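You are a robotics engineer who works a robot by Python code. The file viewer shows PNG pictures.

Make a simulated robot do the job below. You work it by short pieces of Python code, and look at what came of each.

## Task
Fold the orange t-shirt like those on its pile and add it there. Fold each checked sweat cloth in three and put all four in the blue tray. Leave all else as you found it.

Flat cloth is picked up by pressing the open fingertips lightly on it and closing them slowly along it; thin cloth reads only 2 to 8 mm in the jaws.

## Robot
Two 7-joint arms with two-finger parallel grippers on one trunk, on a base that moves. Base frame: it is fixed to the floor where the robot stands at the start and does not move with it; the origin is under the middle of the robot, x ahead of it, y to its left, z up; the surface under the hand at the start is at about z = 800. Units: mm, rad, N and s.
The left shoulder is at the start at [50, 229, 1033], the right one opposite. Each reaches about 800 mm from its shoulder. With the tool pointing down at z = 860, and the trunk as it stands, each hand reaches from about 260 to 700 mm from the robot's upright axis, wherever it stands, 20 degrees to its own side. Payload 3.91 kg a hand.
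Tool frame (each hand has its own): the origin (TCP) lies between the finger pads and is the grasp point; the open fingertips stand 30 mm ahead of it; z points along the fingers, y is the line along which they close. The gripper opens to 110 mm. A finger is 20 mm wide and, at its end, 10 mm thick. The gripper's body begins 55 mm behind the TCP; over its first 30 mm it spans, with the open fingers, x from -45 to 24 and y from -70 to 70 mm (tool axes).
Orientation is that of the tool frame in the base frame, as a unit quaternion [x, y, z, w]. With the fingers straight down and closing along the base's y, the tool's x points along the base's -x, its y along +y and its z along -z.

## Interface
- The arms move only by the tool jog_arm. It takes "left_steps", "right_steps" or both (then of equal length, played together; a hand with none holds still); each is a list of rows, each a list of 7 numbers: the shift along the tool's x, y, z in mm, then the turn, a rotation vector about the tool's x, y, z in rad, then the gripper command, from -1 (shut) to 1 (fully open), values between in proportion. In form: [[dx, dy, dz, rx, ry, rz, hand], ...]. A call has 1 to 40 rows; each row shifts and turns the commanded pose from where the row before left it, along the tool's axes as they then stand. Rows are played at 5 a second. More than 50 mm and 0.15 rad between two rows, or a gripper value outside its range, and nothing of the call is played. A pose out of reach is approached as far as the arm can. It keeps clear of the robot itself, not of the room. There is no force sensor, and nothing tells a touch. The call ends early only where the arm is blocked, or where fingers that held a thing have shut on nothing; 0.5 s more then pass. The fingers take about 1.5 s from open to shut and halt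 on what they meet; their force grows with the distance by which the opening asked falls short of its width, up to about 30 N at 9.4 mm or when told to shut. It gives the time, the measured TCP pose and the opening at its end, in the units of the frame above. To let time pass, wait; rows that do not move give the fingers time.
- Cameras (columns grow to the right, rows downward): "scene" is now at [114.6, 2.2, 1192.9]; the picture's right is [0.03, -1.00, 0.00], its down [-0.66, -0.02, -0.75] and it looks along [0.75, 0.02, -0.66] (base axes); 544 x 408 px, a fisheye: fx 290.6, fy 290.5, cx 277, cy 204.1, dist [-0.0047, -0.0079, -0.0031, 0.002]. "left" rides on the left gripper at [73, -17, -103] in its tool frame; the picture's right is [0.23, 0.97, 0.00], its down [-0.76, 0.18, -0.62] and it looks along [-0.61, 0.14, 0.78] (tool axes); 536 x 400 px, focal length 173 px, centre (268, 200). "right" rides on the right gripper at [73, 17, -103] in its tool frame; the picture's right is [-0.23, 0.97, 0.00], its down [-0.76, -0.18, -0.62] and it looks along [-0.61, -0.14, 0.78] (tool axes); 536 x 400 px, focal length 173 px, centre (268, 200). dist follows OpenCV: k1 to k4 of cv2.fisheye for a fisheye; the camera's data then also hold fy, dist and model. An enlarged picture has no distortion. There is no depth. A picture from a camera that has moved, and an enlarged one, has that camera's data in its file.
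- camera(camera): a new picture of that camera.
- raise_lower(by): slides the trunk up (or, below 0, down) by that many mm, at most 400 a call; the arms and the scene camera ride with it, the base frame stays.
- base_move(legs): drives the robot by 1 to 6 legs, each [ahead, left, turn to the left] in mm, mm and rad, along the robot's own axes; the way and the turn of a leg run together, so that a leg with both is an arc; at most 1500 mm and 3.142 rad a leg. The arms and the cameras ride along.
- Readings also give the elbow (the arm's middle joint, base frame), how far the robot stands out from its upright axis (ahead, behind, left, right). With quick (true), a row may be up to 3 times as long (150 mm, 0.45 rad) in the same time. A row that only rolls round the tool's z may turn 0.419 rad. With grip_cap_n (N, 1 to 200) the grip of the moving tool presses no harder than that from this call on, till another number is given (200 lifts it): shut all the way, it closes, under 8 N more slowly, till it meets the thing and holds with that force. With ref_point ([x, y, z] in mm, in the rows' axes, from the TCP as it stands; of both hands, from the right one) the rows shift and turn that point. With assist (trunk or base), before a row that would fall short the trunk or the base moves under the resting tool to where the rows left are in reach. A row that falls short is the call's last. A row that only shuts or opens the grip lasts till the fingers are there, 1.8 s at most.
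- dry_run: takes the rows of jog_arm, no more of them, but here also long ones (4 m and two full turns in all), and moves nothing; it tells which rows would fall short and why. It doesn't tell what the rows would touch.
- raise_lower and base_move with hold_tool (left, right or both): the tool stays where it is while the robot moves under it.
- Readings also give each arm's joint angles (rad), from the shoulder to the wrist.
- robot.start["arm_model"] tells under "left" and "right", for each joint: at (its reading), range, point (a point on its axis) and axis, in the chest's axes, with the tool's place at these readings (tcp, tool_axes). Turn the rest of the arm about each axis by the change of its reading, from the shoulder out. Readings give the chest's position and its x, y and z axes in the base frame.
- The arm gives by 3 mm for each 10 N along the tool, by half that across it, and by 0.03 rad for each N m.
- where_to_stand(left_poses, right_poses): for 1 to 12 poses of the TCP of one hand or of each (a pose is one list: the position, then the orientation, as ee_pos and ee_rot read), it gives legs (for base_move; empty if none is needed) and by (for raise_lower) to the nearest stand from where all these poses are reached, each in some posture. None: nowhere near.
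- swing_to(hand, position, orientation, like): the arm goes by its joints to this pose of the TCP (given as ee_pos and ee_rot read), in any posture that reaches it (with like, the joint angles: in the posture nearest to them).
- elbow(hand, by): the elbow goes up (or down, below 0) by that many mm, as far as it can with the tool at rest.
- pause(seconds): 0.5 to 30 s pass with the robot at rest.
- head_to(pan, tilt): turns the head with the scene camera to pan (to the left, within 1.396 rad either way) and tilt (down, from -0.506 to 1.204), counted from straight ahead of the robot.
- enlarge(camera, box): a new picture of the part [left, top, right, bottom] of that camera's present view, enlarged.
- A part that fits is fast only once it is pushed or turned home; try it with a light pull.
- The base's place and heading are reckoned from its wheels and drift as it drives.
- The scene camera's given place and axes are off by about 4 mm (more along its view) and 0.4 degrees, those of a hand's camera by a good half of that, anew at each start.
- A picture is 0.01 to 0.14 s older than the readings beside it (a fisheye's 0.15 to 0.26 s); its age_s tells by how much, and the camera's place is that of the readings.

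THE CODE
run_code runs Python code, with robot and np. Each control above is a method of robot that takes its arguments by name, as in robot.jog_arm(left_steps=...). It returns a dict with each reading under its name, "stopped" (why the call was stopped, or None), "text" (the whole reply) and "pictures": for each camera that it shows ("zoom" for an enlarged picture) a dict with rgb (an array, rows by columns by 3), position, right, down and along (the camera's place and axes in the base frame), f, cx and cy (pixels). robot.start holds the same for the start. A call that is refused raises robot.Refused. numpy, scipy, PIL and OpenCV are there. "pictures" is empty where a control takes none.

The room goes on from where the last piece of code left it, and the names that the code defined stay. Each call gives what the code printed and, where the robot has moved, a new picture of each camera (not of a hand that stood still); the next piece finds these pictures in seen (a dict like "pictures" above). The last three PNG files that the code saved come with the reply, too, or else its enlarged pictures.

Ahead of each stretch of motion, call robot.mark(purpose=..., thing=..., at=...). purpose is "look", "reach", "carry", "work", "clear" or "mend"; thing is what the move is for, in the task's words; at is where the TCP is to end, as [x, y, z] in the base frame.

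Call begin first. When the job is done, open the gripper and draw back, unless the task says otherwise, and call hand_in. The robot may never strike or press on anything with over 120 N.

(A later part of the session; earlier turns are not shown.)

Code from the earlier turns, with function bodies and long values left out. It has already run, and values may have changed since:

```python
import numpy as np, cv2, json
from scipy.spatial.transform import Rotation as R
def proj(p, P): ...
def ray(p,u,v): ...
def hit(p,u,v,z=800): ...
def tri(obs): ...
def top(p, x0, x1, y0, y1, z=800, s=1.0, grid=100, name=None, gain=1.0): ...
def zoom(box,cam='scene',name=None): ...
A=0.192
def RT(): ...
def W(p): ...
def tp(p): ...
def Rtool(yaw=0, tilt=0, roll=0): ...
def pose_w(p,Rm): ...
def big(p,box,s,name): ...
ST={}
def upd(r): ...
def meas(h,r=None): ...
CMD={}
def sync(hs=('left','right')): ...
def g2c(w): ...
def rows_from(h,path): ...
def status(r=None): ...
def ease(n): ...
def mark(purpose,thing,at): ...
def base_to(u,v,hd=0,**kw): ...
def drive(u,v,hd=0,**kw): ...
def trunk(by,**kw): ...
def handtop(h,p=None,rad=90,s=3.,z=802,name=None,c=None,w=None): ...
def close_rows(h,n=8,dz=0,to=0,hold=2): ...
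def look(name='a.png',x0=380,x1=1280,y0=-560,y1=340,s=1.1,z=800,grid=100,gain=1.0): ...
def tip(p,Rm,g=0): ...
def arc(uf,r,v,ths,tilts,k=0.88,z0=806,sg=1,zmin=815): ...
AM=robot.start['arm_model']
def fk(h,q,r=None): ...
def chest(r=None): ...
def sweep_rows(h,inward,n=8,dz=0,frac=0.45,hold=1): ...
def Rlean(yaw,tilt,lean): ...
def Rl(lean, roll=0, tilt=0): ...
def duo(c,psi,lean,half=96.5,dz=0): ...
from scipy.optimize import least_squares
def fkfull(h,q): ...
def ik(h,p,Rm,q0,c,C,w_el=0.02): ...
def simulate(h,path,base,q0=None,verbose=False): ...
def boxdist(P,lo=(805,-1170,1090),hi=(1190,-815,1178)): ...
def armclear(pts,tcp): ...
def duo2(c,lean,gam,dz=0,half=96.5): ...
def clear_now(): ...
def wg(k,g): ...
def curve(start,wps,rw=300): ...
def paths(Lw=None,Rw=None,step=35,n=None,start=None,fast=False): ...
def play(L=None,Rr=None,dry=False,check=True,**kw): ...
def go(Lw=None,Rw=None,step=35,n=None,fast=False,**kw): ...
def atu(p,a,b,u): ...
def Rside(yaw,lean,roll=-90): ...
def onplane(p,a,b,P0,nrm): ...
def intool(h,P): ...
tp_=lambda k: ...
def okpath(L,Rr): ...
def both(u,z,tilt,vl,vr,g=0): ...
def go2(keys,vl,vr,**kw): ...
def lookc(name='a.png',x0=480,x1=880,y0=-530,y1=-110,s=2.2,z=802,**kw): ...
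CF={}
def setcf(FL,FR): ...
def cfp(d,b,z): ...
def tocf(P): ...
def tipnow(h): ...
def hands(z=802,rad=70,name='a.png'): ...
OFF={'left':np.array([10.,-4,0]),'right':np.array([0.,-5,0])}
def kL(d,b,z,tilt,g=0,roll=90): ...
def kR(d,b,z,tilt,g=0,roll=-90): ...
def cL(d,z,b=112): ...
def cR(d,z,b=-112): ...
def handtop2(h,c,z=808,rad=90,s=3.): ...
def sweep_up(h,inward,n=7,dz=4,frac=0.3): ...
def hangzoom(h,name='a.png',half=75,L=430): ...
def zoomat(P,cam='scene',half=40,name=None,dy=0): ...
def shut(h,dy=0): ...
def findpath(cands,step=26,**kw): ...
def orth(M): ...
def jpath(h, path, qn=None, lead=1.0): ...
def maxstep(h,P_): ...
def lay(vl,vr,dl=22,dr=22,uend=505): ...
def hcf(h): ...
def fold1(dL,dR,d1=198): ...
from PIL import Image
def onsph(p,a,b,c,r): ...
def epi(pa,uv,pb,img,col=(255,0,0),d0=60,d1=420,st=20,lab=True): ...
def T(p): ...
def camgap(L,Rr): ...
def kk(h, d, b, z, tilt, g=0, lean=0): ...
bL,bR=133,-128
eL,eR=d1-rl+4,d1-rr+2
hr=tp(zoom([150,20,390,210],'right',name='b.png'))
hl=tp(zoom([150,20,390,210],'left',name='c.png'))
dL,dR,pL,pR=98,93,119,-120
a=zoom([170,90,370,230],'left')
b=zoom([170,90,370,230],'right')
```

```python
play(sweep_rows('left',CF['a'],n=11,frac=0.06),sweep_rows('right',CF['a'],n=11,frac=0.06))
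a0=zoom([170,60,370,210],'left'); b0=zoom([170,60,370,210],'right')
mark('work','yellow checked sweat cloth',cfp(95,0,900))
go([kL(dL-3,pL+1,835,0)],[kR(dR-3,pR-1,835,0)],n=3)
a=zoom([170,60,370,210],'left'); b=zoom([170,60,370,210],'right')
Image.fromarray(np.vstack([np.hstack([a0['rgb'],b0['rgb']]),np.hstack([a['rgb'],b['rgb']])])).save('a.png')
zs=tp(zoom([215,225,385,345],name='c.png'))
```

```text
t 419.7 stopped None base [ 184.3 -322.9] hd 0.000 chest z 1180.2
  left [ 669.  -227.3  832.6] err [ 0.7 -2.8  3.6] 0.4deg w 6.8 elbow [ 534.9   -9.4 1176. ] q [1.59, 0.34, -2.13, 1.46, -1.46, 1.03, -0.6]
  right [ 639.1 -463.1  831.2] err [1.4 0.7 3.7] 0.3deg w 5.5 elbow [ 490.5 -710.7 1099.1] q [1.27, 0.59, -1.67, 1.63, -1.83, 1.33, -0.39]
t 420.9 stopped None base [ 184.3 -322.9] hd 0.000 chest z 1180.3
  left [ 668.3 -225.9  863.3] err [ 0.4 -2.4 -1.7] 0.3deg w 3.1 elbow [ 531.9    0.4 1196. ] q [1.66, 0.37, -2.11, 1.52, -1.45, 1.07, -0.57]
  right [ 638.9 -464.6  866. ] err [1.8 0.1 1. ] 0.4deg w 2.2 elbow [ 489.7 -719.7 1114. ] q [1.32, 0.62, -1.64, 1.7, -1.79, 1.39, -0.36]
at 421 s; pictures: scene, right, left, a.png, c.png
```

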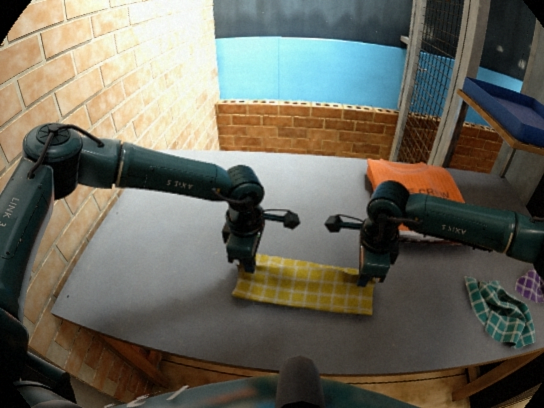

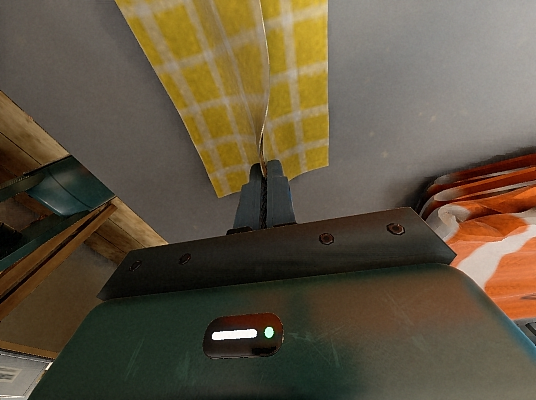

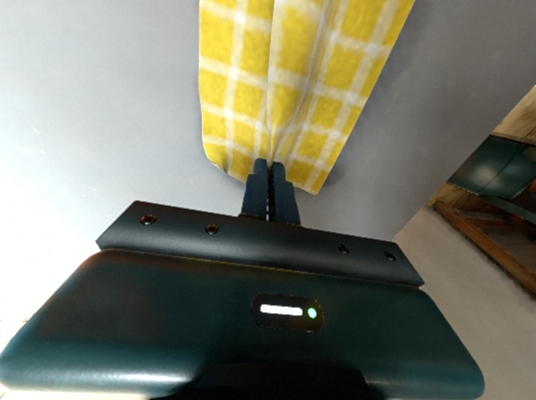

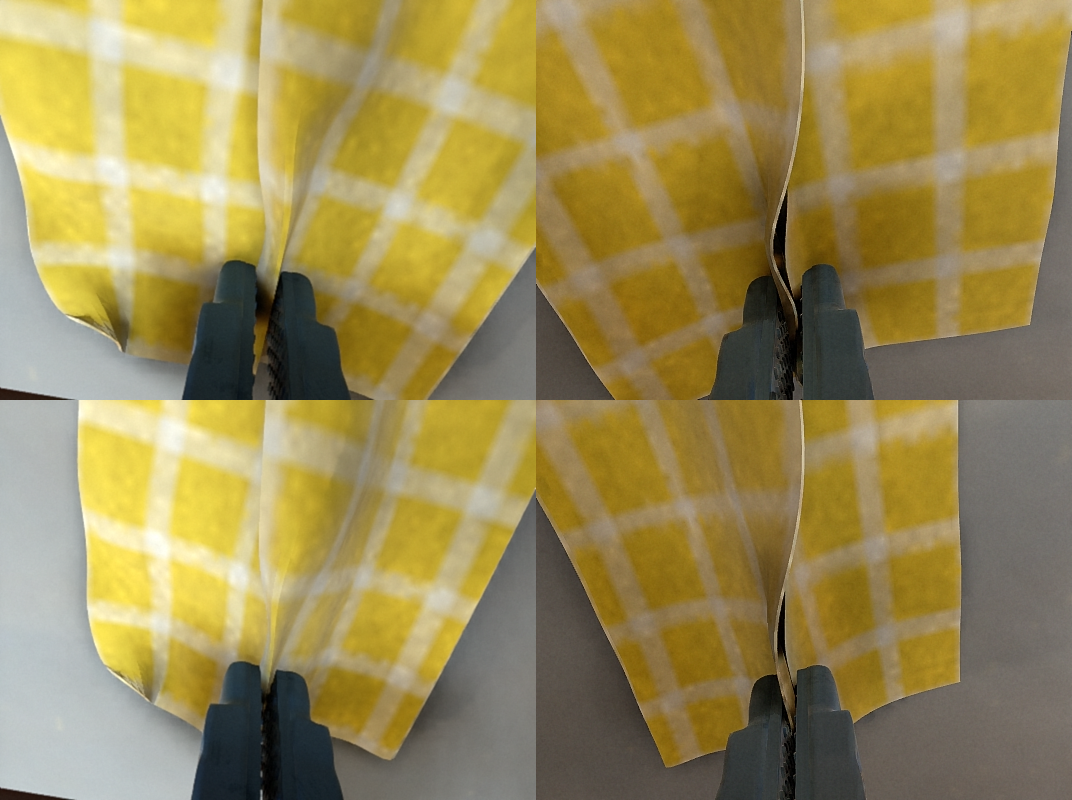

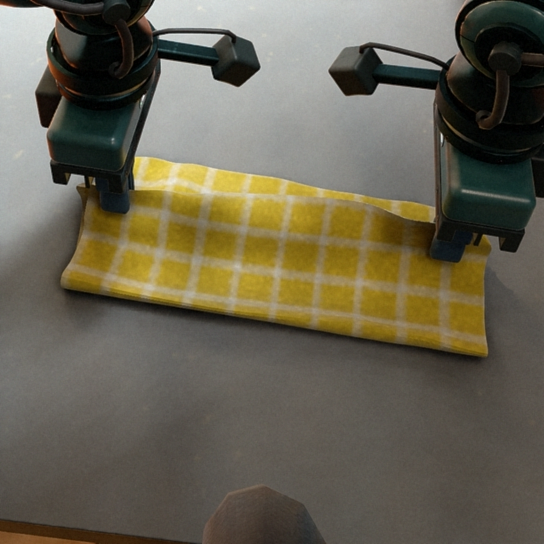

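```python
go([kL(dL-3,pL+2,880,0),kL(dL-3,pL+3,950,0)],[kR(dR-3,pR-2,880,0),kR(dR-3,pR-3,950,0)],step=18)
a=zoom([150,20,390,200],'left'); b=zoom([150,20,390,200],'right')
Image.fromarray(np.hstack([a['rgb'],b['rgb']])).save('a.png')
zs=tp(zoom([215,190,400,320],name='c.png'))
```

```text
t 422.8 stopped None base [ 184.3 -322.9] hd 0.000 chest z 1178.9
  left [ 667.7 -223.9  978.2] err [-0.4 -2.4 -1.8] 0.3deg w 3.1 elbow [ 514.1   19.2 1257. ] q [1.87, 0.44, -2.02, 1.62, -1.3, 1.25, -0.6]
  right [ 638.6 -466.3  980.6] err [1.8 0.3 0.6] 0.4deg w 2.2 elbow [ 491.7 -729.4 1167. ] q [1.52, 0.66, -1.53, 1.79, -1.6, 1.58, -0.34]
at 423 s; pictures: scene, right, left, a.png, c.png
```

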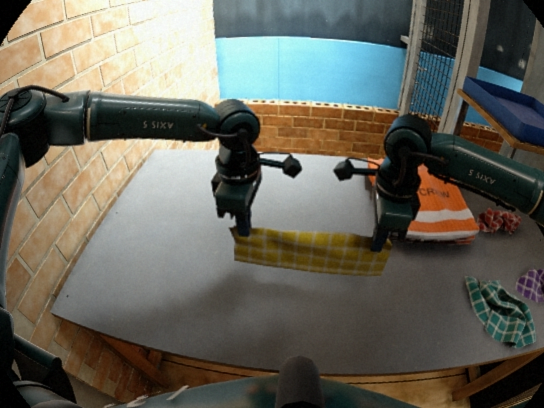

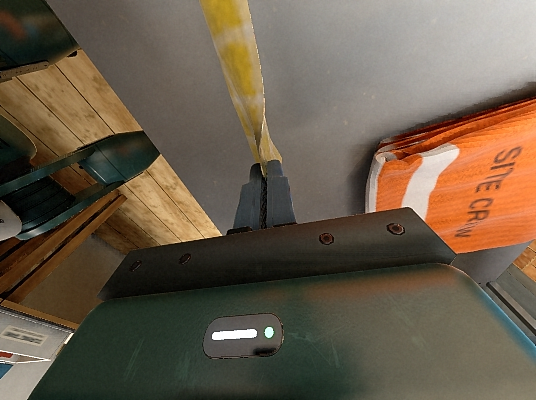

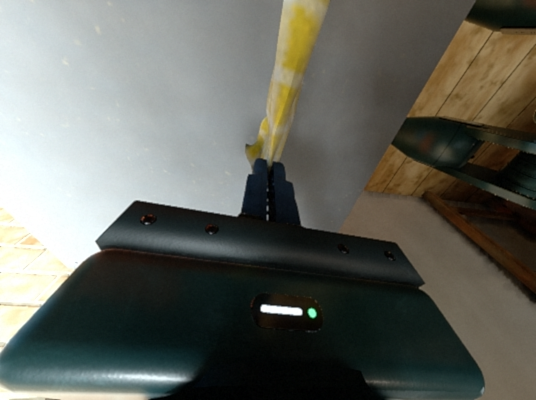

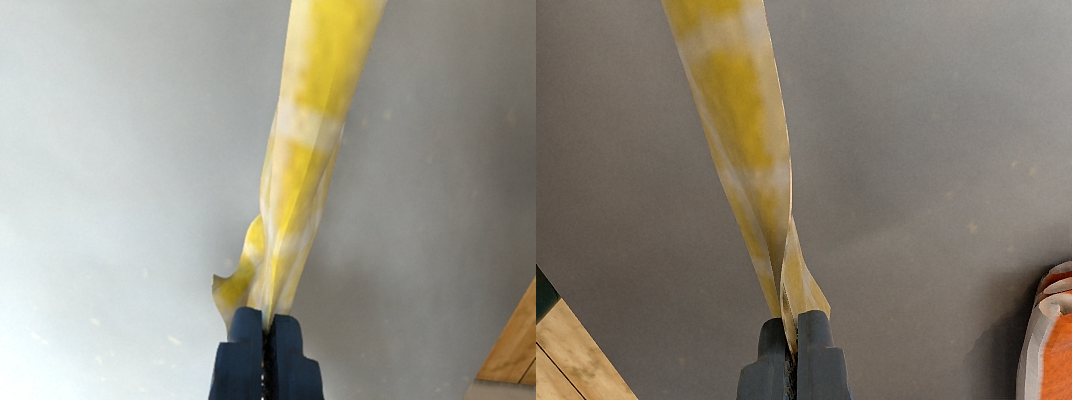

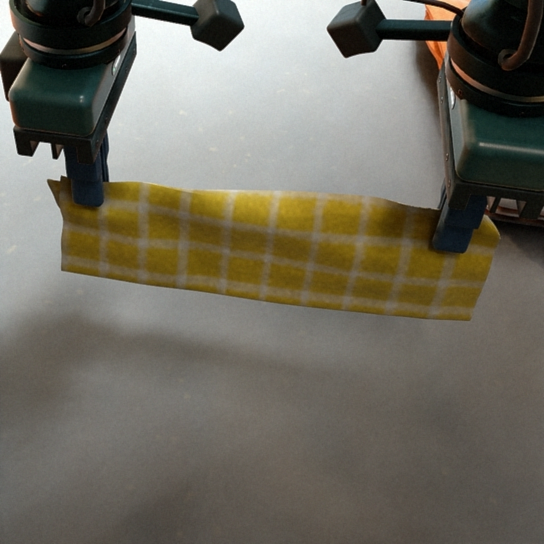

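```python
HS=122.5
def duoT(u,v,z,tilt,g=0,yaw=0,lean=0,hs=None):
    hs=hs or HS; Y=R.from_euler('z',yaw,degrees=True).as_matrix(); out=[]
    for h,s in (('left',1),('right',-1)):
        Rm=Y@R.from_euler('y',-tilt,degrees=True).as_matrix()@R.from_euler('x',s*lean,degrees=True).as_matrix()@Rtool(0,0,90*s)
        out.append(tip(np.array([u,v,z])+Y@[0,s*hs,0]+OFF[h],Rm,g))
    return out
def goT(keys,**kw):
    return go([k[0] for k in keys],[k[1] for k in keys],**kw)
print(np.linalg.norm(tp_(CMD['left'])-tp_(CMD['right'])))
mark('carry','yellow checked sweat cloth',[745,-350,1318])
goT([duoT(690,-350,1060,8,yaw=-3),duoT(760,-360,1192,24)],step=26)
trunk(1282-ST['r']['chest position'][2])
upd(robot.head_to(pan=-0.85,tilt=0.42))
s1=tp(robot.camera(camera='scene')['pictures']['scene']); Image.fromarray(s1['rgb']).resize((1088,816),Image.LANCZOS).save('a.png')
```

```text
247.11177990734782
t 425.7 stopped None base [ 184.3 -322.9] hd 0.000 chest z 1178.9
  left [ 758.  -243.6 1217.6] err [ 0.2 -2.1 -1.8] 0.3deg w 3.1 elbow [ 485.1  -20.9 1349.1] q [2.19, 0.31, -1.86, 1.27, -1.31, 1.42, -0.65]
  right [ 751.5 -487.6 1219.8] err [ 3.7 -0.1  0.4] 0.6deg w 2.2 elbow [ 496.3 -695.6 1270.9] q [1.9, 0.53, -1.37, 1.39, -1.67, 1.71, -0.74]
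t 427.7 stopped None base [ 184.3 -322.9] hd 0.000 chest z 1281.2
  left [ 758.  -244.  1319.5] err [0. 0. 0.] 0.0deg w 3.1 elbow [ 482.7  -21.6 1455.8] q [2.21, 0.3, -1.89, 1.28, -1.3, 1.4, -0.65]
  right [ 751.2 -487.9 1321.2] err [0. 0. 0.] 0.0deg w 2.2 elbow [ 493.9 -698.1 1376.1] q [1.91, 0.54, -1.39, 1.4, -1.66, 1.7, -0.73]
at 429 s; pictures: scene, right, left, a.png
```

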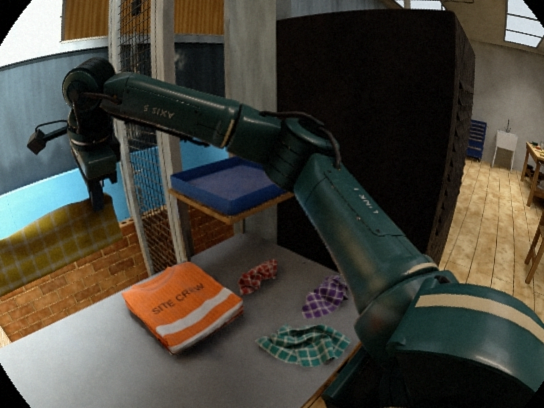

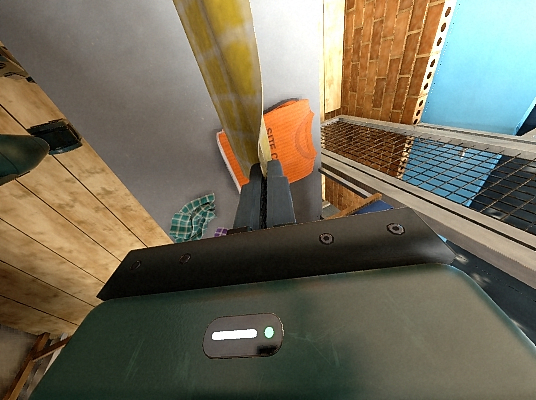

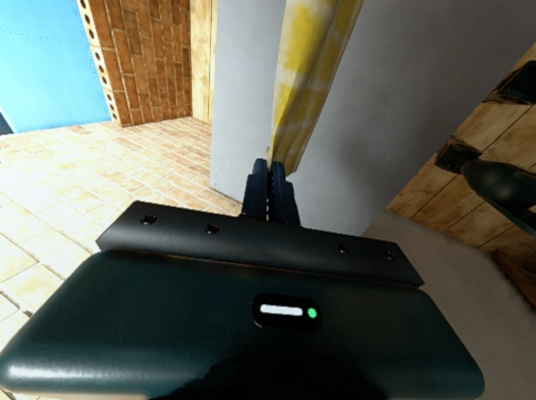

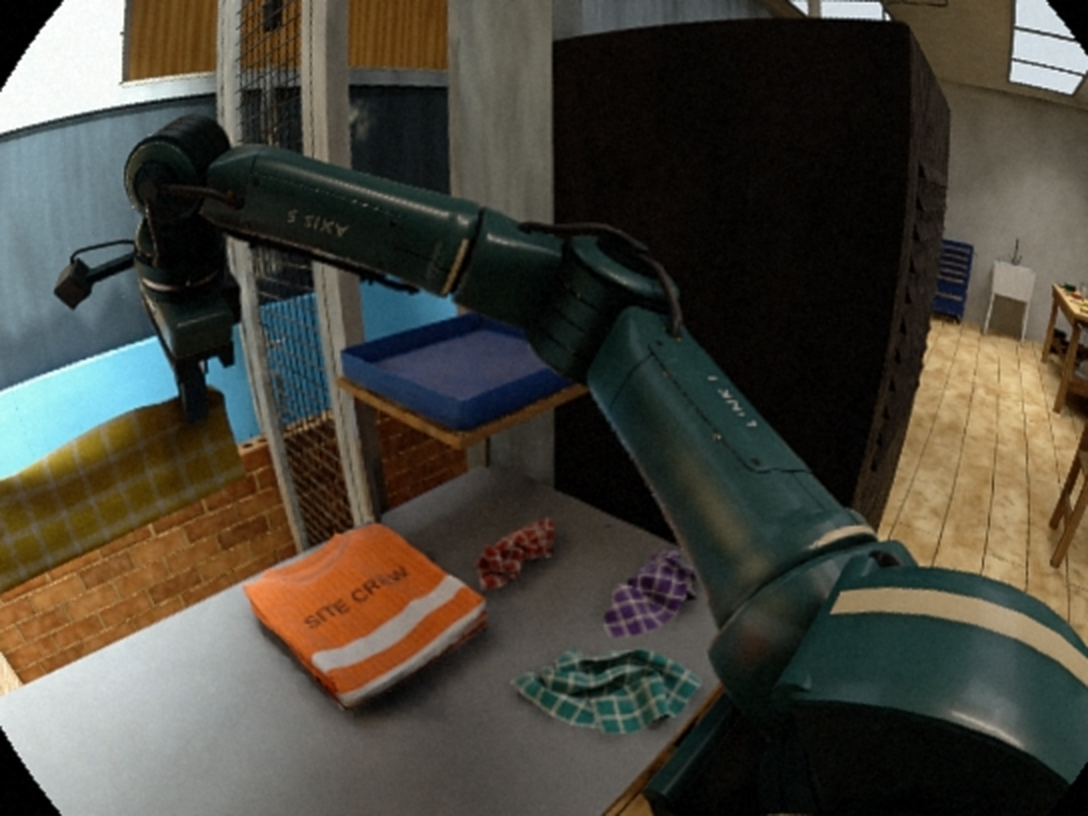

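```python
c1=tp(zoom([425,0,485,60],name='a.png')); c1b=tp(zoom([250,0,310,60],name='b.png'))
mark('carry','yellow checked sweat cloth',[800,-700,1320])
drive(235,-660,0)
s2=tp(robot.camera(camera='scene')['pictures']['scene']); Image.fromarray(s2['rgb']).resize((1088,816),Image.LANCZOS).save('c.png')
```

```text
t 433.1 stopped None base [ 234.3 -676. ] hd -0.002 chest z 1281.4
  left [ 805.3 -592.2 1320.5] err [0. 0. 0.] 0.0deg w 3.1 elbow [ 530.2 -369.1 1456.1] q [2.21, 0.3, -1.89, 1.28, -1.3, 1.4, -0.65]
  right [ 797.9 -835.9 1322.2] err [0. 0. 0.] 0.0deg w 2.2 elbow [  540.3 -1045.4  1375.8] q [1.91, 0.54, -1.39, 1.4, -1.66, 1.7, -0.73]
at 433 s; pictures: scene, right, left, a.png, b.png, c.png
```

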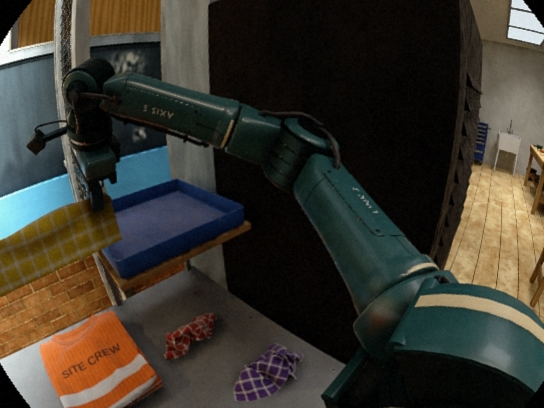

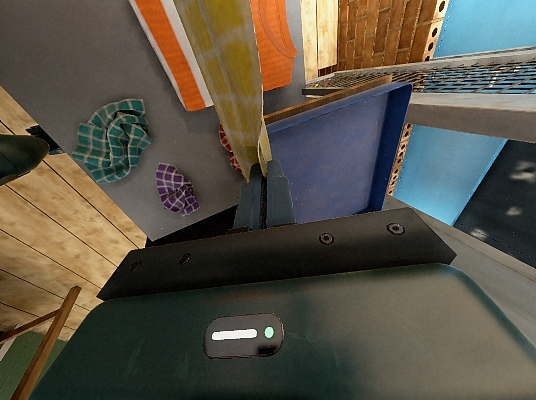

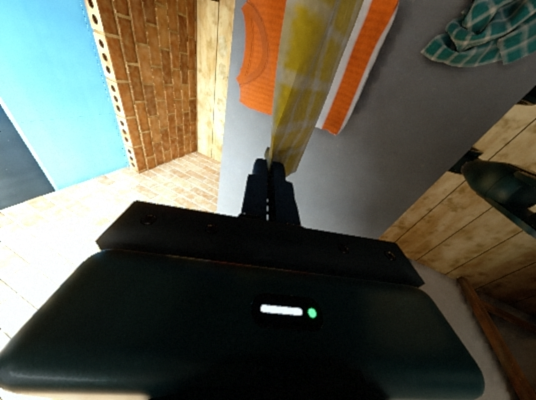

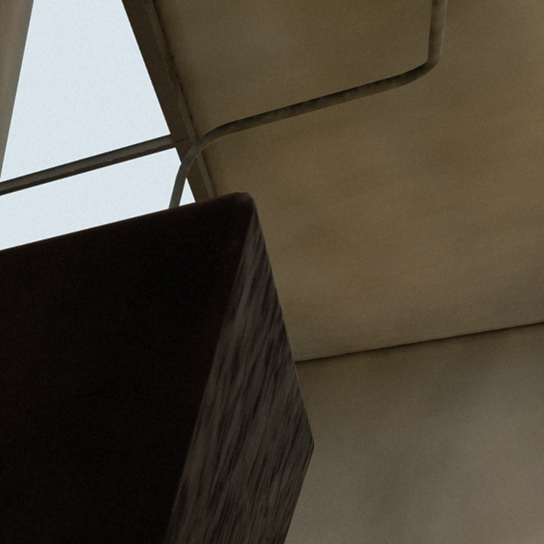

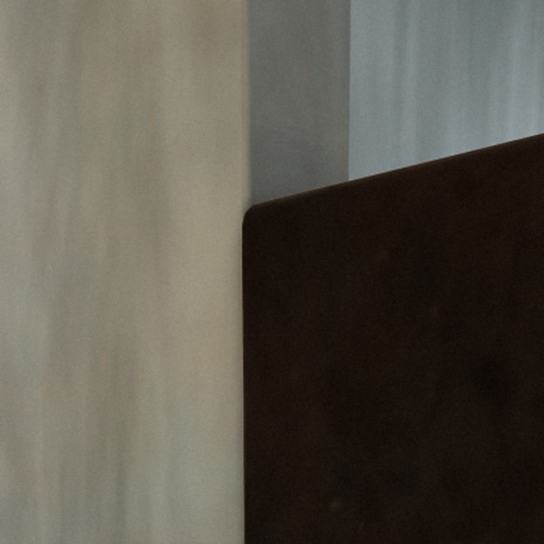

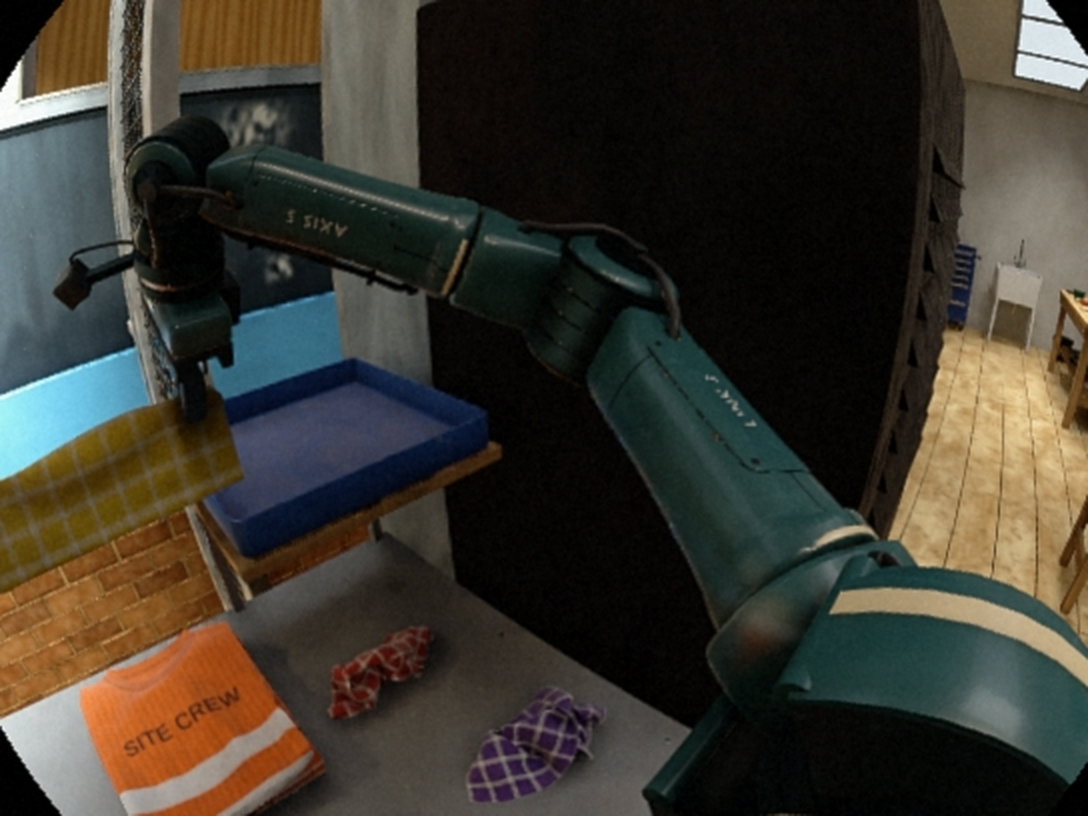

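```python
print('rear top',tri([(s1,553/2,43/2),(s2,417/2,10/2)]))
def tri2d(obs):
    A_=np.zeros((2,2));b=np.zeros(2)
    for p,u,v in obs:
        d=ray(p,u,v)[:2]; d/=np.linalg.norm(d); M=np.eye(2)-np.outer(d,d);A_+=M;b+=M@p['position'][:2]
    return np.linalg.solve(A_,b)
print('rear edge',tri2d([(s1,554/2,200/2),(s2,428/2,330/2)]))
c2=tp(zoom([420,60,500,260],name='a.png'))
print('front edge',tri2d([(s1,905/2,220/2),(s2,914/2,230/2)]),tri2d([(c1,225,290),(s2,914/2,230/2)]))
for n_,a_,b_ in (('far right rim',(473,313),(352,358)),('near left rim',(462,400),(243,524))): print(n_,tri([(s1,a_[0]/2,a_[1]/2),(s2,b_[0]/2,b_[1]/2)]))
zt=tp(zoom([90,150,270,300],name='b.png'))
```

```text
rear top (array([ 1031.1, -1253.6,  1712.2]), [0.7758212841799563, 0.7758212841799655])
rear edge [ 1031.1 -1256. ]
front edge [ 344.9 -938.2] [ 331.8 -814.8]
far right rim (array([ 1262.6, -1239.7,  1130.1]), [1.9939391916649227, 1.993939191665375])
near left rim (array([ 846.1, -857.5, 1152. ]), [5.002223052467731, 5.002223052467672])
at 433 s; pictures: a.png, b.png
```

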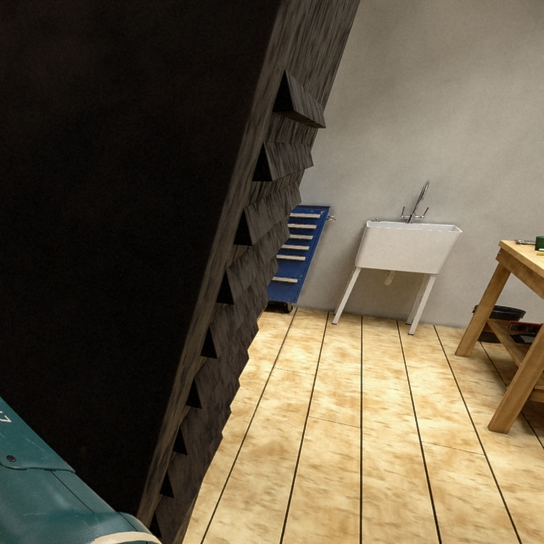

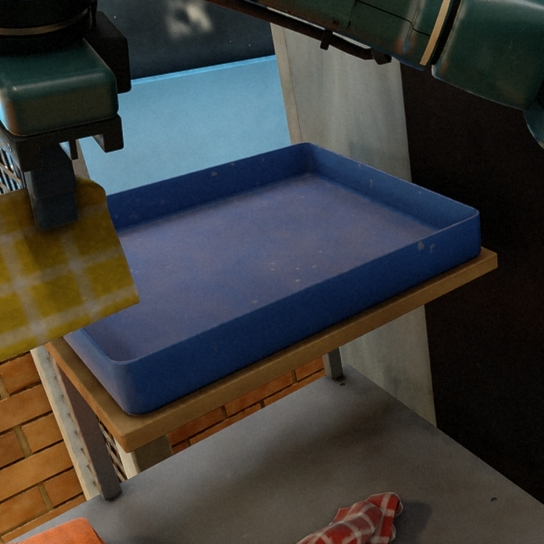

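```python
for n_,a_,b_,z in (('table corner',(487,466),(383,532),800),('purple',(612,636),(473,801),803),('red',(484,588),(333,716),803),('pile',(375,523),(222,622),860),('pile l',(245,587),(82,690),860)):
    print(n_,hit(s1,a_[0]/2,a_[1]/2,z).round(),hit(s2,b_[0]/2,b_[1]/2,z).round(),tri([(s1,a_[0]/2,a_[1]/2),(s2,b_[0]/2,b_[1]/2)])[0].round())
print(s1['position'],s2['position'])
for z in (1172,1150,1130):
    print(z,[hit(zt,*uv,z).round().tolist() for uv in ((305,143),(480,210),(122,362))])
print([hit(zt,*uv,1120).round().tolist() for uv in ((497,255),(125,435),(140,412),(480,250),(308,172))])
print('post feet',hit(zt,112,497,800),hit(zt,335,378,800))
```

```text
table corner [ 1161. -1169.   800.] [ 1168. -1197.   800.] [ 1238. -1236.   743.]
purple [ 623. -926.  803.] [ 618. -932.  803.] [ 626. -935.  791.]
red [ 854. -874.  803.] [ 848. -880.  803.] [ 862. -883.  790.]
pile [1079. -813.  860.] [1073. -820.  860.] [1095. -822.  845.]
pile l [1080. -539.  860.] [1074. -551.  860.] [1102. -544.  840.]
[ 276.8 -395.1 1468. ] [ 324.1 -742.2 1468.1]
1172 [[1137.0, -1176.0, 1172.0], [815.0, -1181.0, 1172.0], [814.0, -846.0, 1172.0]]
1150 [[1197.0, -1208.0, 1150.0], [852.0, -1214.0, 1150.0], [851.0, -854.0, 1150.0]]
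1130 [[1252.0, -1237.0, 1130.0], [885.0, -1243.0, 1130.0], [884.0, -861.0, 1130.0]]
[[805.0, -1192.0, 1120.0], [808.0, -834.0, 1120.0], [826.0, -850.0, 1120.0], [826.0, -1188.0, 1120.0], [1168.0, -1190.0, 1120.0]]
post feet [1150.  -866.6  800. ] [ 1147.4 -1171.4   800. ]
at 433 s; pictures: none, as the robot has not moved
```

```python
print(np.round(AM['right']['range'],2).tolist())
d=ray(s2,914/2,230/2); print('front edge',s2['position']+d*(-1245-s2['position'][1])/d[1])
c,C=chest(); t,ax,pts=fk('right',ST['r']['right_joint angles']); print(np.round((C@pts.T).T+c))
```

```text
[[-1.15, 2.97], [-0.4, 2.57], [-2.57, 2.57], [0.03, 2.51], [-2.86, 2.86], [-2.01, 2.01], [-3.0, 3.0]]
front edge [  377.5 -1245.   1440.6]
[[  283.  -836.  1281.]
 [  282.  -901.  1281.]
 [  357.  -949.  1308.]
 [  541. -1045.  1377.]
 [  608.  -987.  1418.]
 [  721.  -836.  1496.]
 [  743.  -835.  1446.]]
at 433 s; pictures: none, as the robot has not moved
```

```python
def swivels(h,key,base,q0=None):
    u0,v0,hd,cz=base; c=np.array([u0,v0,cz]); C=R.from_euler('z',hd,degrees=True).as_matrix()
    lo,hi=np.array(AM[h]['range']).T; lo=lo+0.03; hi=hi-0.03
    pl=C.T@(key[0]-c); Rl_=C.T@key[1]; q=np.clip(np.array(q0 if q0 is not None else ST['r'][h+'_joint angles']),lo+1e-3,hi-1e-3); out=[]
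    for q3 in (-0.3,-0.7,-1.1,-1.4,-1.7,-2.0,-2.3,-2.5):
        def f(x):
            t,ax,_=fk(h,x); return np.r_[t-pl,300*R.from_matrix(orth(ax)@Rl_.T).as_rotvec(),100*(x[2]-q3)]
        s=least_squares(f,q,bounds=(lo,hi)); e=np.linalg.norm(f(s.x)[:6]); pts=(C@fk(h,s.x)[2].T).T+c
        if e<3: out.append((round(float(s.x[2]),1),np.round(pts[3]).astype(int).tolist()))
    return out
VC=-1012
KP={'touch far':duoT(1015,VC,1195,42),'rel far':duoT(972,VC,1138,28),'touch near':duoT(915,VC,1195,42),'rel near':duoT(866,VC,1138,30)}
for base in ((280,-850,-10,1281),(275,-800,-10,1281),(260,-800,-5,1281),(280,-830,0,1281)):
    print(base)
    for n_,k in KP.items():
        print('  ',n_,'R',swivels('right',k[1],base)); print('      L ok',len(swivels('left',k[0],base)))
```

```text
(280, -850, -10, 1281)
   touch far R [(-0.3, [592, -1139, 1238]), (-0.7, [587, -1170, 1256]), (-1.1, [581, -1191, 1283]), (-1.4, [577, -1198, 1307]), (-1.7, [574, -1198, 1332]), (-2.0, [572, -1191, 1356]), (-2.3, [570, -1176, 1378]), (-2.5, [570, -1163, 1390])]
      L ok 7
   rel far R [(-0.3, [589, -1139, 1221]), (-0.7, [585, -1172, 1239]), (-1.1, [580, -1193, 1268]), (-1.4, [577, -1201, 1293]), (-1.7, [575, -1201, 1319]), (-2.0, [573, -1194, 1344]), (-2.3, [573, -1179, 1366]), (-2.5, [573, -1166, 1379])]
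      L ok 7
   touch near R [(-0.3, [555, -1178, 1150]), (-0.7, [540, -1247, 1195]), (-1.1, [526, -1284, 1253]), (-1.4, [518, -1295, 1297]), (-1.7, [510, -1294, 1341]), (-2.0, [505, -1283, 1385]), (-2.3, [500, -1258, 1429]), (-2.5, [499, -1232, 1456])]
      L ok 7
   rel near R [(-0.3, [539, -1182, 1124]), (-0.7, [526, -1255, 1174]), (-1.1, [515, -1293, 1235]), (-1.4, [509, -1304, 1281]), (-1.7, [504, -1304, 1326]), (-2.0, [501, -1293, 1371]), (-2.3, [499, -1268, 1417]), (-2.5, [499, -1242, 1447])]
      L ok 7
(275, -800, -10, 1281)
   touch far R [(-0.3, [585, -1108, 1260]), (-0.7, [580, -1130, 1273]), (-1.1, [575, -1145, 1293]), (-1.4, [571, -1150, 1310]), (-1.7, [569, -1150, 1328]), (-2.0, [567, -1145, 1346]), (-2.3, [567, -1135, 1362]), (-2.5, [568, -1125, 1370])]
      L ok 7
   rel far R [(-0.3, [583, -1109, 1242]), (-0.7, [578, -1133, 1256]), (-1.1, [573, -1149, 1277]), (-1.4, [571, -1154, 1296]), (-1.7, [569, -1154, 1315]), (-2.0, [568, -1149, 1334]), (-2.3, [569, -1138, 1351]), (-2.5, [570, -1128, 1361])]
      L ok 7
   touch near R [(-0.3, [542, -1160, 1161]), (-0.7, [522, -1219, 1204]), (-1.1, [507, -1250, 1257]), (-1.4, [499, -1259, 1297]), (-1.7, [492, -1258, 1337]), (-2.0, [488, -1248, 1377]), (-2.3, [486, -1227, 1417]), (-2.5, [487, -1206, 1443])]
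      L ok 6
   rel near R [(-0.3, [526, -1165, 1136]), (-0.7, [507, -1228, 1184]), (-1.1, [495, -1259, 1240]), (-1.4, [489, -1268, 1281]), (-1.7, [484, -1268, 1322]), (-2.0, [482, -1259, 1363]), (-2.3, [483, -1239, 1405]), (-2.5, [485, -1216, 1433])]
      L ok 7
(260, -800, -5, 1281)
   touch far R [(-0.3, [589, -1112, 1251]), (-0.7, [582, -1137, 1266]), (-1.1, [576, -1154, 1288]), (-1.4, [572, -1159, 1308]), (-1.7, [569, -1160, 1328]), (-2.0, [568, -1154, 1348]), (-2.3, [567, -1143, 1366]), (-2.5, [568, -1133, 1377])]
      L ok 0
   rel far R [(-0.3, [586, -1114, 1233]), (-0.7, [580, -1140, 1250]), (-1.1, [574, -1157, 1274]), (-1.4, [571, -1163, 1294]), (-1.7, [569, -1163, 1316]), (-2.0, [569, -1158, 1337]), (-2.3, [569, -1146, 1356]), (-2.5, [570, -1136, 1367])]
      L ok 0
   touch near R [(-0.3, [542, -1170, 1162]), (-0.7, [522, -1225, 1208]), (-1.1, [508, -1253, 1259]), (-1.4, [500, -1261, 1296]), (-1.7, [494, -1261, 1333]), (-2.0, [490, -1253, 1370]), (-2.3, [487, -1235, 1409]), (-2.5, [487, -1216, 1436])]
      L ok 6
   rel near R [(-0.3, [525, -1177, 1139]), (-0.7, [507, -1235, 1190]), (-1.1, [495, -1263, 1243]), (-1.4, [489, -1270, 1282]), (-1.7, [486, -1271, 1319]), (-2.0, [483, -1263, 1357]), (-2.3, [483, -1246, 1397]), (-2.5, [485, -1227, 1425])]
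      L ok 7
(280, -830, 0, 1281)
   touch far R [(-0.3, [614, -1154, 1198]), (-0.7, [603, -1198, 1229]), (-1.1, [593, -1223, 1268]), (-1.4, [588, -1231, 1300]), (-1.7, [583, -1232, 1331]), (-2.0, [580, -1225, 1363]), (-2.3, [577, -1209, 1394]), (-2.5, [577, -1193, 1414])]
      L ok 0
   rel far R [(-0.3, [608, -1155, 1183]), (-0.7, [599, -1200, 1214]), (-1.1, [591, -1225, 1255]), (-1.4, [587, -1234, 1287]), (-1.7, [584, -1234, 1319]), (-2.0, [582, -1227, 1351]), (-2.3, [581, -1211, 1383]), (-2.5, [582, -1194, 1403])]
      L ok 0
   touch near R [(-0.3, [566, -1212, 1148]), (-0.7, [545, -1270, 1205]), (-1.1, [531, -1295, 1258]), (-1.4, [523, -1302, 1295]), (-1.7, [517, -1302, 1330]), (-2.0, [511, -1296, 1366]), (-2.3, [507, -1282, 1406]), (-2.5, [505, -1264, 1435])]
      L ok 6
   rel near R [(-0.3, [547, -1222, 1129]), (-0.7, [529, -1280, 1191]), (-1.1, [518, -1304, 1245]), (-1.4, [513, -1310, 1281]), (-1.7, [509, -1310, 1316]), (-2.0, [506, -1305, 1352]), (-2.3, [504, -1291, 1392]), (-2.5, [504, -1274, 1422])]
      L ok 7
at 433 s; pictures: none, as the robot has not moved
```

```python
KP={'above':duoT(1005,VC,1275,45),'touch far':duoT(1012,VC,1195,42),'rel far':duoT(968,VC,1138,28)}
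for base in ((262,-800,-10,1281),(262,-805,-12,1281),(250,-815,-12,1281),(250,-825,-12,1281),(240,-825,-12,1281),(250,-810,-14,1281)):
    o=[]
    for n_,k in KP.items():
        sr=swivels('right',k[1],base); sl=swivels('left',k[0],base)
        o.append((n_,len(sr),min([s[1][1] for s in sr]) if sr else None,len(sl)))
    print(base,o)
print([ (k,ST['r'][k]) for k in ST['r'] if 'stand' in k or 'out' in k])
```

```text
(262, -800, -10, 1281) [('above', 8, -1126, 7), ('touch far', 8, -1121, 7), ('rel far', 8, -1131, 7)]
(262, -805, -12, 1281) [('above', 8, -1090, 7), ('touch far', 4, -1090, 7), ('rel far', 8, -1090, 7)]
(250, -815, -12, 1281) [('above', 0, None, 7), ('touch far', 0, None, 7), ('rel far', 0, None, 7)]
(250, -825, -12, 1281) [('above', 0, None, 7), ('touch far', 0, None, 7), ('rel far', 0, None, 7)]
(240, -825, -12, 1281) [('above', 0, None, 7), ('touch far', 0, None, 7), ('rel far', 0, None, 7)]
(250, -810, -14, 1281) [('above', 0, None, 7), ('touch far', 0, None, 7), ('rel far', 0, None, 7)]
[('stands out', [600.0, 300.0, 370.0, 440.0])]
at 433 s; pictures: none, as the robot has not moved
```

```python
def basenow():
    b=ST['r']['robot x, y, heading']; return T([b[0],b[1],0])[:2],np.degrees(b[2]-A)
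def rel_to_now(keys,stand):
    # hand keys wanted at the stand -> the same posture at the present stand
    p0,h0=basenow(); Y=R.from_euler('z',h0-stand[2],degrees=True).as_matrix()
    return [(np.r_[p0,0]+Y@(k[0]-np.array([stand[0],stand[1],0])),Y@k[1],k[2]) for k in keys]
stand=(262,-810,-10)
k=rel_to_now(duoT(985,VC+8,1285,45),stand); print(np.round(tp_(k[0])),np.round(tp_(k[1])))
mark('carry','yellow checked sweat cloth',[970,VC,1305])
goT([k],step=30)
upd(robot.head_to(pan=-0.18,tilt=0.50))
drive(*stand)
s3=tp(robot.camera(camera='scene')['pictures']['scene']); Image.fromarray(s3['rgb']).resize((1088,816),Image.LANCZOS).save('c.png')
```

```text
[ 969. -625. 1285.] [1002. -869. 1285.]
t 434.9 stopped None base [ 234.5 -676.3] hd -0.002 chest z 1281.1
  left [ 948.6 -629.3 1306.2] err [ 0.1 -1.1 -0. ] 0.4deg w 3.1 elbow [ 568.3 -488.3 1399.9] q [1.99, -0.08, -2.0, 0.62, -1.57, 1.15, -0.65]
  right [ 980.6 -872.2 1305.3] err [-0.3  0.  -0.9] 0.4deg w 2.2 elbow [ 575.5 -980.8 1346.2] q [1.77, 0.32, -1.36, 0.69, -1.81, 1.12, -1.36]
t 442.1 stopped stopped in leg 1: the robot was blocked (the scanner: something stands in the base's way); the commanded pose is now the measured one base [ 254.3 -782.7] hd -0.142 chest z 1281.2
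  left [ 970.6 -833.3 1305.8] err [0. 0. 0.] 0.0deg w 3.1 elbow [ 613.2 -641.  1400.1] q [1.99, -0.08, -1.99, 0.62, -1.57, 1.15, -0.65]
  right [  969.9 -1077.7  1305.4] err [0. 0. 0.] 0.0deg w 2.2 elbow [  553.4 -1130.5  1346. ] q [1.77, 0.32, -1.36, 0.69, -1.81, 1.12, -1.36]
at 442 s; pictures: scene, right, left, c.png
```

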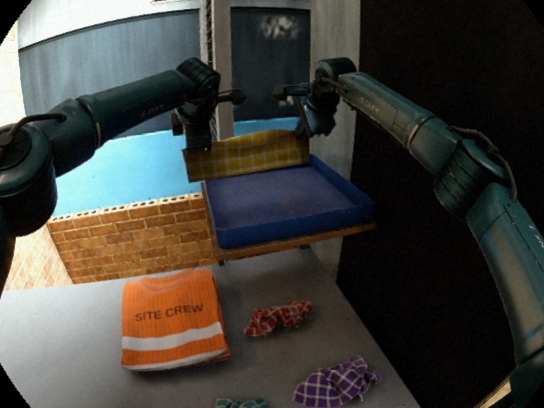

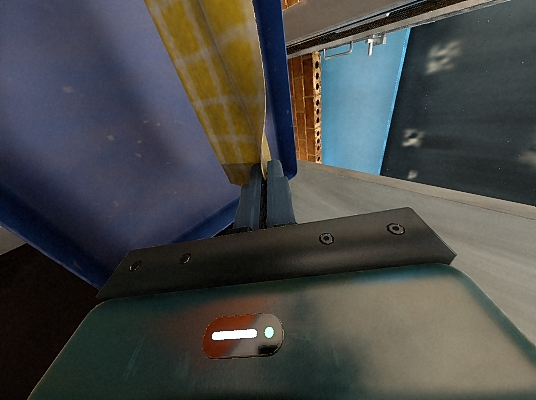

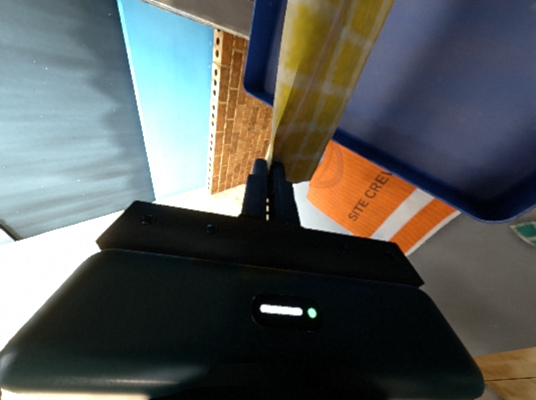

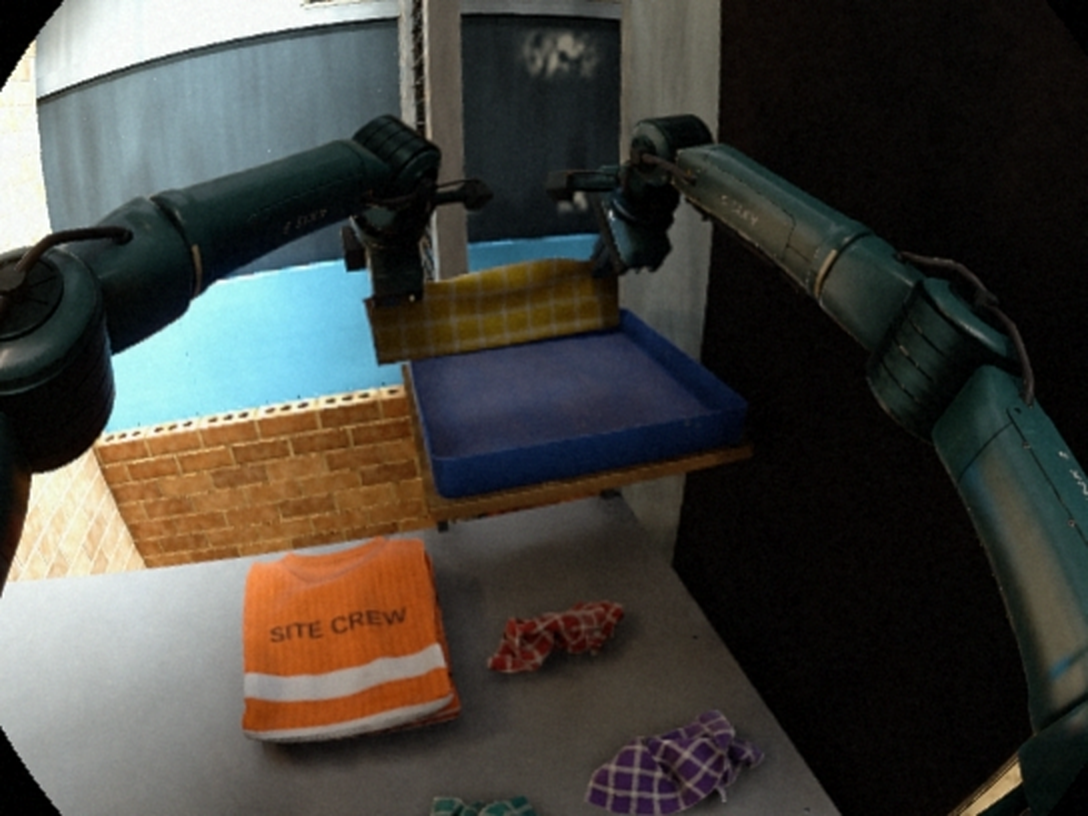

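```python
zs=tp(zoom([195,130,385,270],name='a.png'))
pl_=tp(robot.camera(camera='left')['pictures']['left']); pr_=tp(robot.camera(camera='right')['pictures']['right'])
Image.fromarray(pl_['rgb']).resize((1072,800),Image.LANCZOS).save('b.png'); Image.fromarray((255*(pr_['rgb']/255.)**0.7).astype(np.uint8)).resize((1072,800),Image.LANCZOS).save('c.png')
```

```text
at 442 s; pictures: a.png, b.png, c.png
```

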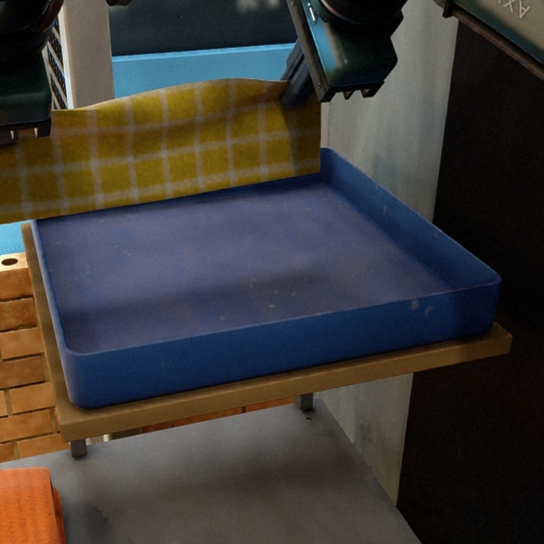

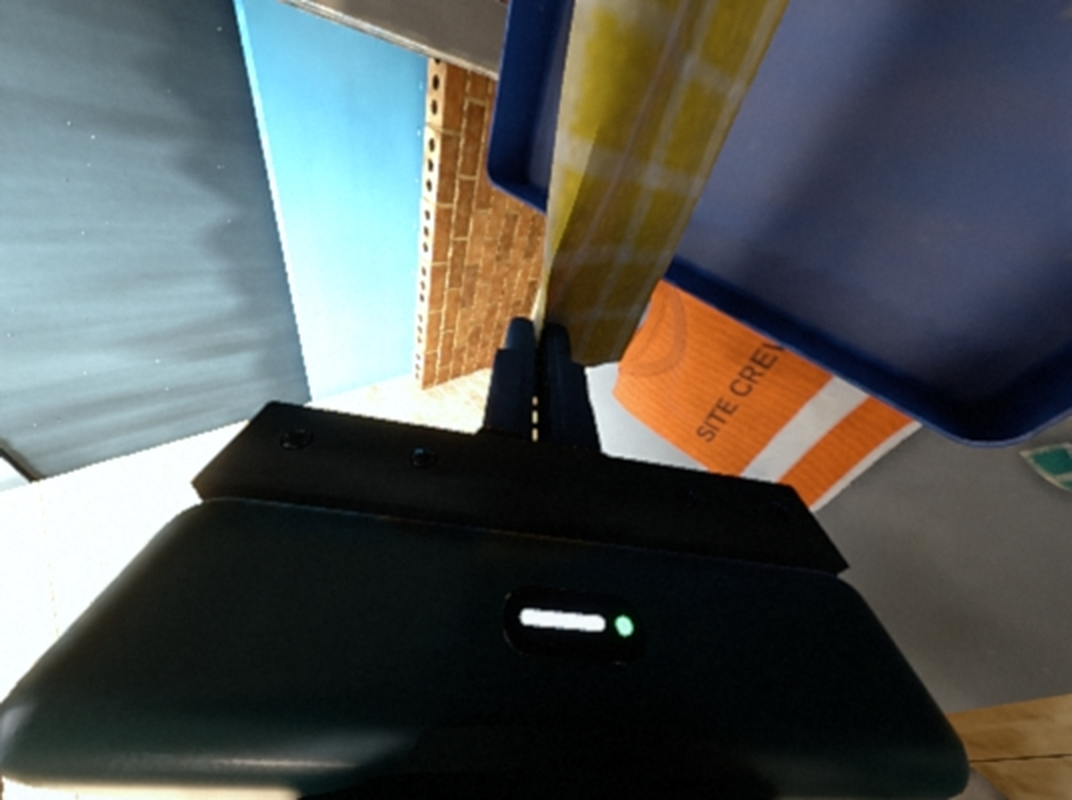

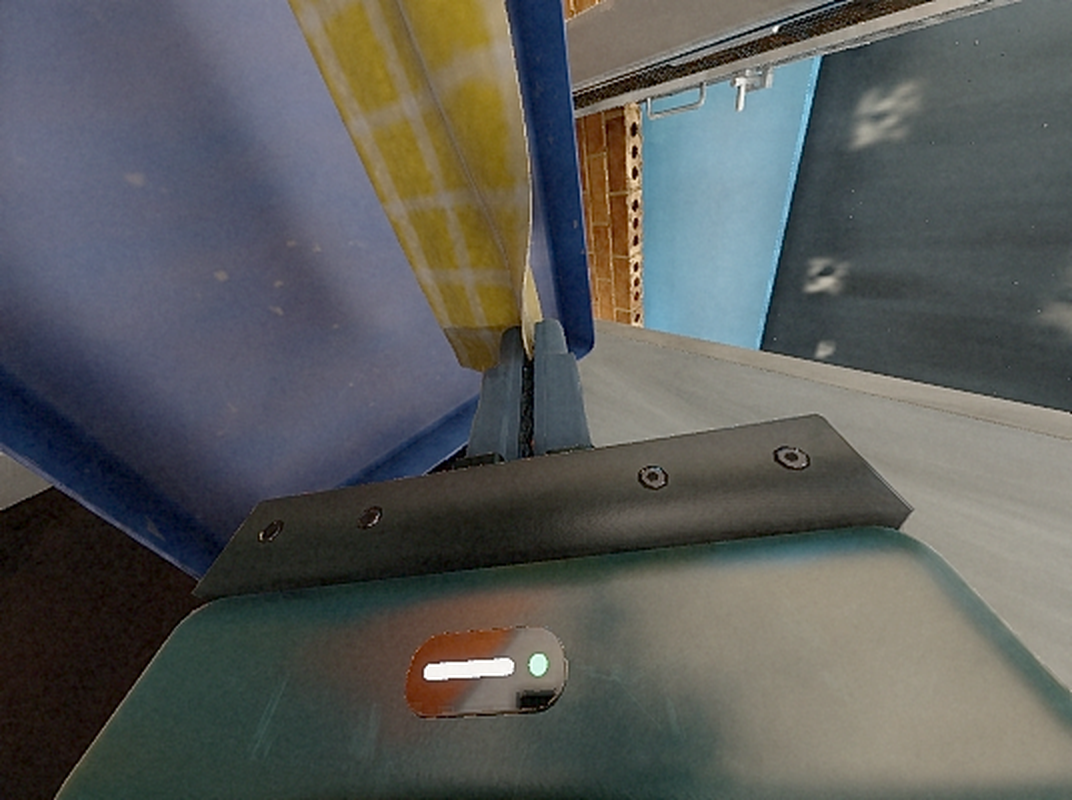

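```python
print('NL rim',tri([(zs,72,354),(pl_,995/2,443/2)]))
print('FR rim',tri([(zs,328,148),(pr_,591/2,352/2)]))
print('speck',tri([(zs,249,290),(pr_,135/2,180/2)]),tri([(zs,272,305),(pr_,135/2,180/2)]),tri([(zs,296,292),(pr_,221/2,275/2)]))
for z in (1166,1172):
    print(z,'scene NL,NR,FR',[hit(zs,*uv,z).round().tolist() for uv in ((72,354),(499,278),(328,148))],'left edge',[hit(zs,*uv,z).round().tolist() for uv in ((33,222),(62,340))],'right edge',[hit(zs,*uv,z).round().tolist() for uv in ((345,158),(485,264))])
    print('  left cam: left edge',[hit(pl_,a/2,b/2,z).round().tolist() for a,b in ((510,195),(680,285),(920,422))],'far',hit(pl_,505/2,30/2,z).round(),'front',hit(pl_,1065/2,412/2,z).round())
    print('  right cam: right edge',[hit(pr_,a/2,b/2,z).round().tolist() for a,b in ((575,362),(440,462))],'far',hit(pr_,585/2,220/2,z).round(),'front',[hit(pr_,a/2,b/2,z).round().tolist() for a,b in ((5,445),(190,575))])
h=np.array([tipnow('left'),tipnow('right')]); print(h)
print('strip ends',tri([(s3,379/2,363/2),(pl_,618/2,362/2)]),tri([(zs,320,172),(pr_,465/2,368/2)]))
```

```text
NL rim (array([ 830.4, -850.3, 1162.4]), [0.8818650797435404, 0.8818650797434203])
FR rim (array([ 1149.8, -1190.9,  1171.3]), [3.7641667859432695, 3.764166785942841])
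speck (array([ 903.2, -994. , 1150. ]), [9.532976402927526, 9.532976402927474]) (array([  898.7, -1002. ,  1138.4]), [19.639421039968546, 19.63942103996858]) (array([  908.2, -1037.7,  1136.1]), [10.10487334554599, 10.104873345546373])
1166 scene NL,NR,FR [[825.0, -849.0, 1166.0], [826.0, -1188.0, 1166.0], [1160.0, -1192.0, 1166.0]] left edge [[1056.0, -847.0, 1166.0], [845.0, -845.0, 1166.0]] right edge [[1123.0, -1196.0, 1166.0], [851.0, -1192.0, 1166.0]]
  left cam: left edge [[1149.0, -849.0, 1166.0], [986.0, -849.0, 1166.0], [854.0, -845.0, 1166.0]] far [1184. -943. 1166.] front [ 828. -873. 1166.]
  right cam: right edge [[1130.0, -1198.0, 1166.0], [959.0, -1197.0, 1166.0]] far [ 1171. -1071.  1166.] front [[816.0, -1057.0, 1166.0], [812.0, -1155.0, 1166.0]]
1172 scene NL,NR,FR [[816.0, -848.0, 1172.0], [817.0, -1181.0, 1172.0], [1144.0, -1185.0, 1172.0]] left edge [[1042.0, -846.0, 1172.0], [835.0, -844.0, 1172.0]] right edge [[1108.0, -1188.0, 1172.0], [841.0, -1184.0, 1172.0]]
  left cam: left edge [[1143.0, -851.0, 1172.0], [984.0, -851.0, 1172.0], [855.0, -847.0, 1172.0]] far [1177. -942. 1172.] front [ 831. -874. 1172.]
  right cam: right edge [[1124.0, -1193.0, 1172.0], [957.0, -1192.0, 1172.0]] far [ 1164. -1069.  1172.] front [[819.0, -1056.0, 1172.0], [815.0, -1151.0, 1172.0]]
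[[  991.8  -832.4  1284.6]
 [  991.  -1076.8  1284.1]]
strip ends (array([ 983.5, -806. , 1204.7]), [3.146965933434268, 3.146965933434506]) (array([  990.4, -1107. ,  1208.3]), [3.403531063503357, 3.403531063503481])
at 442 s; pictures: none, as the robot has not moved
```

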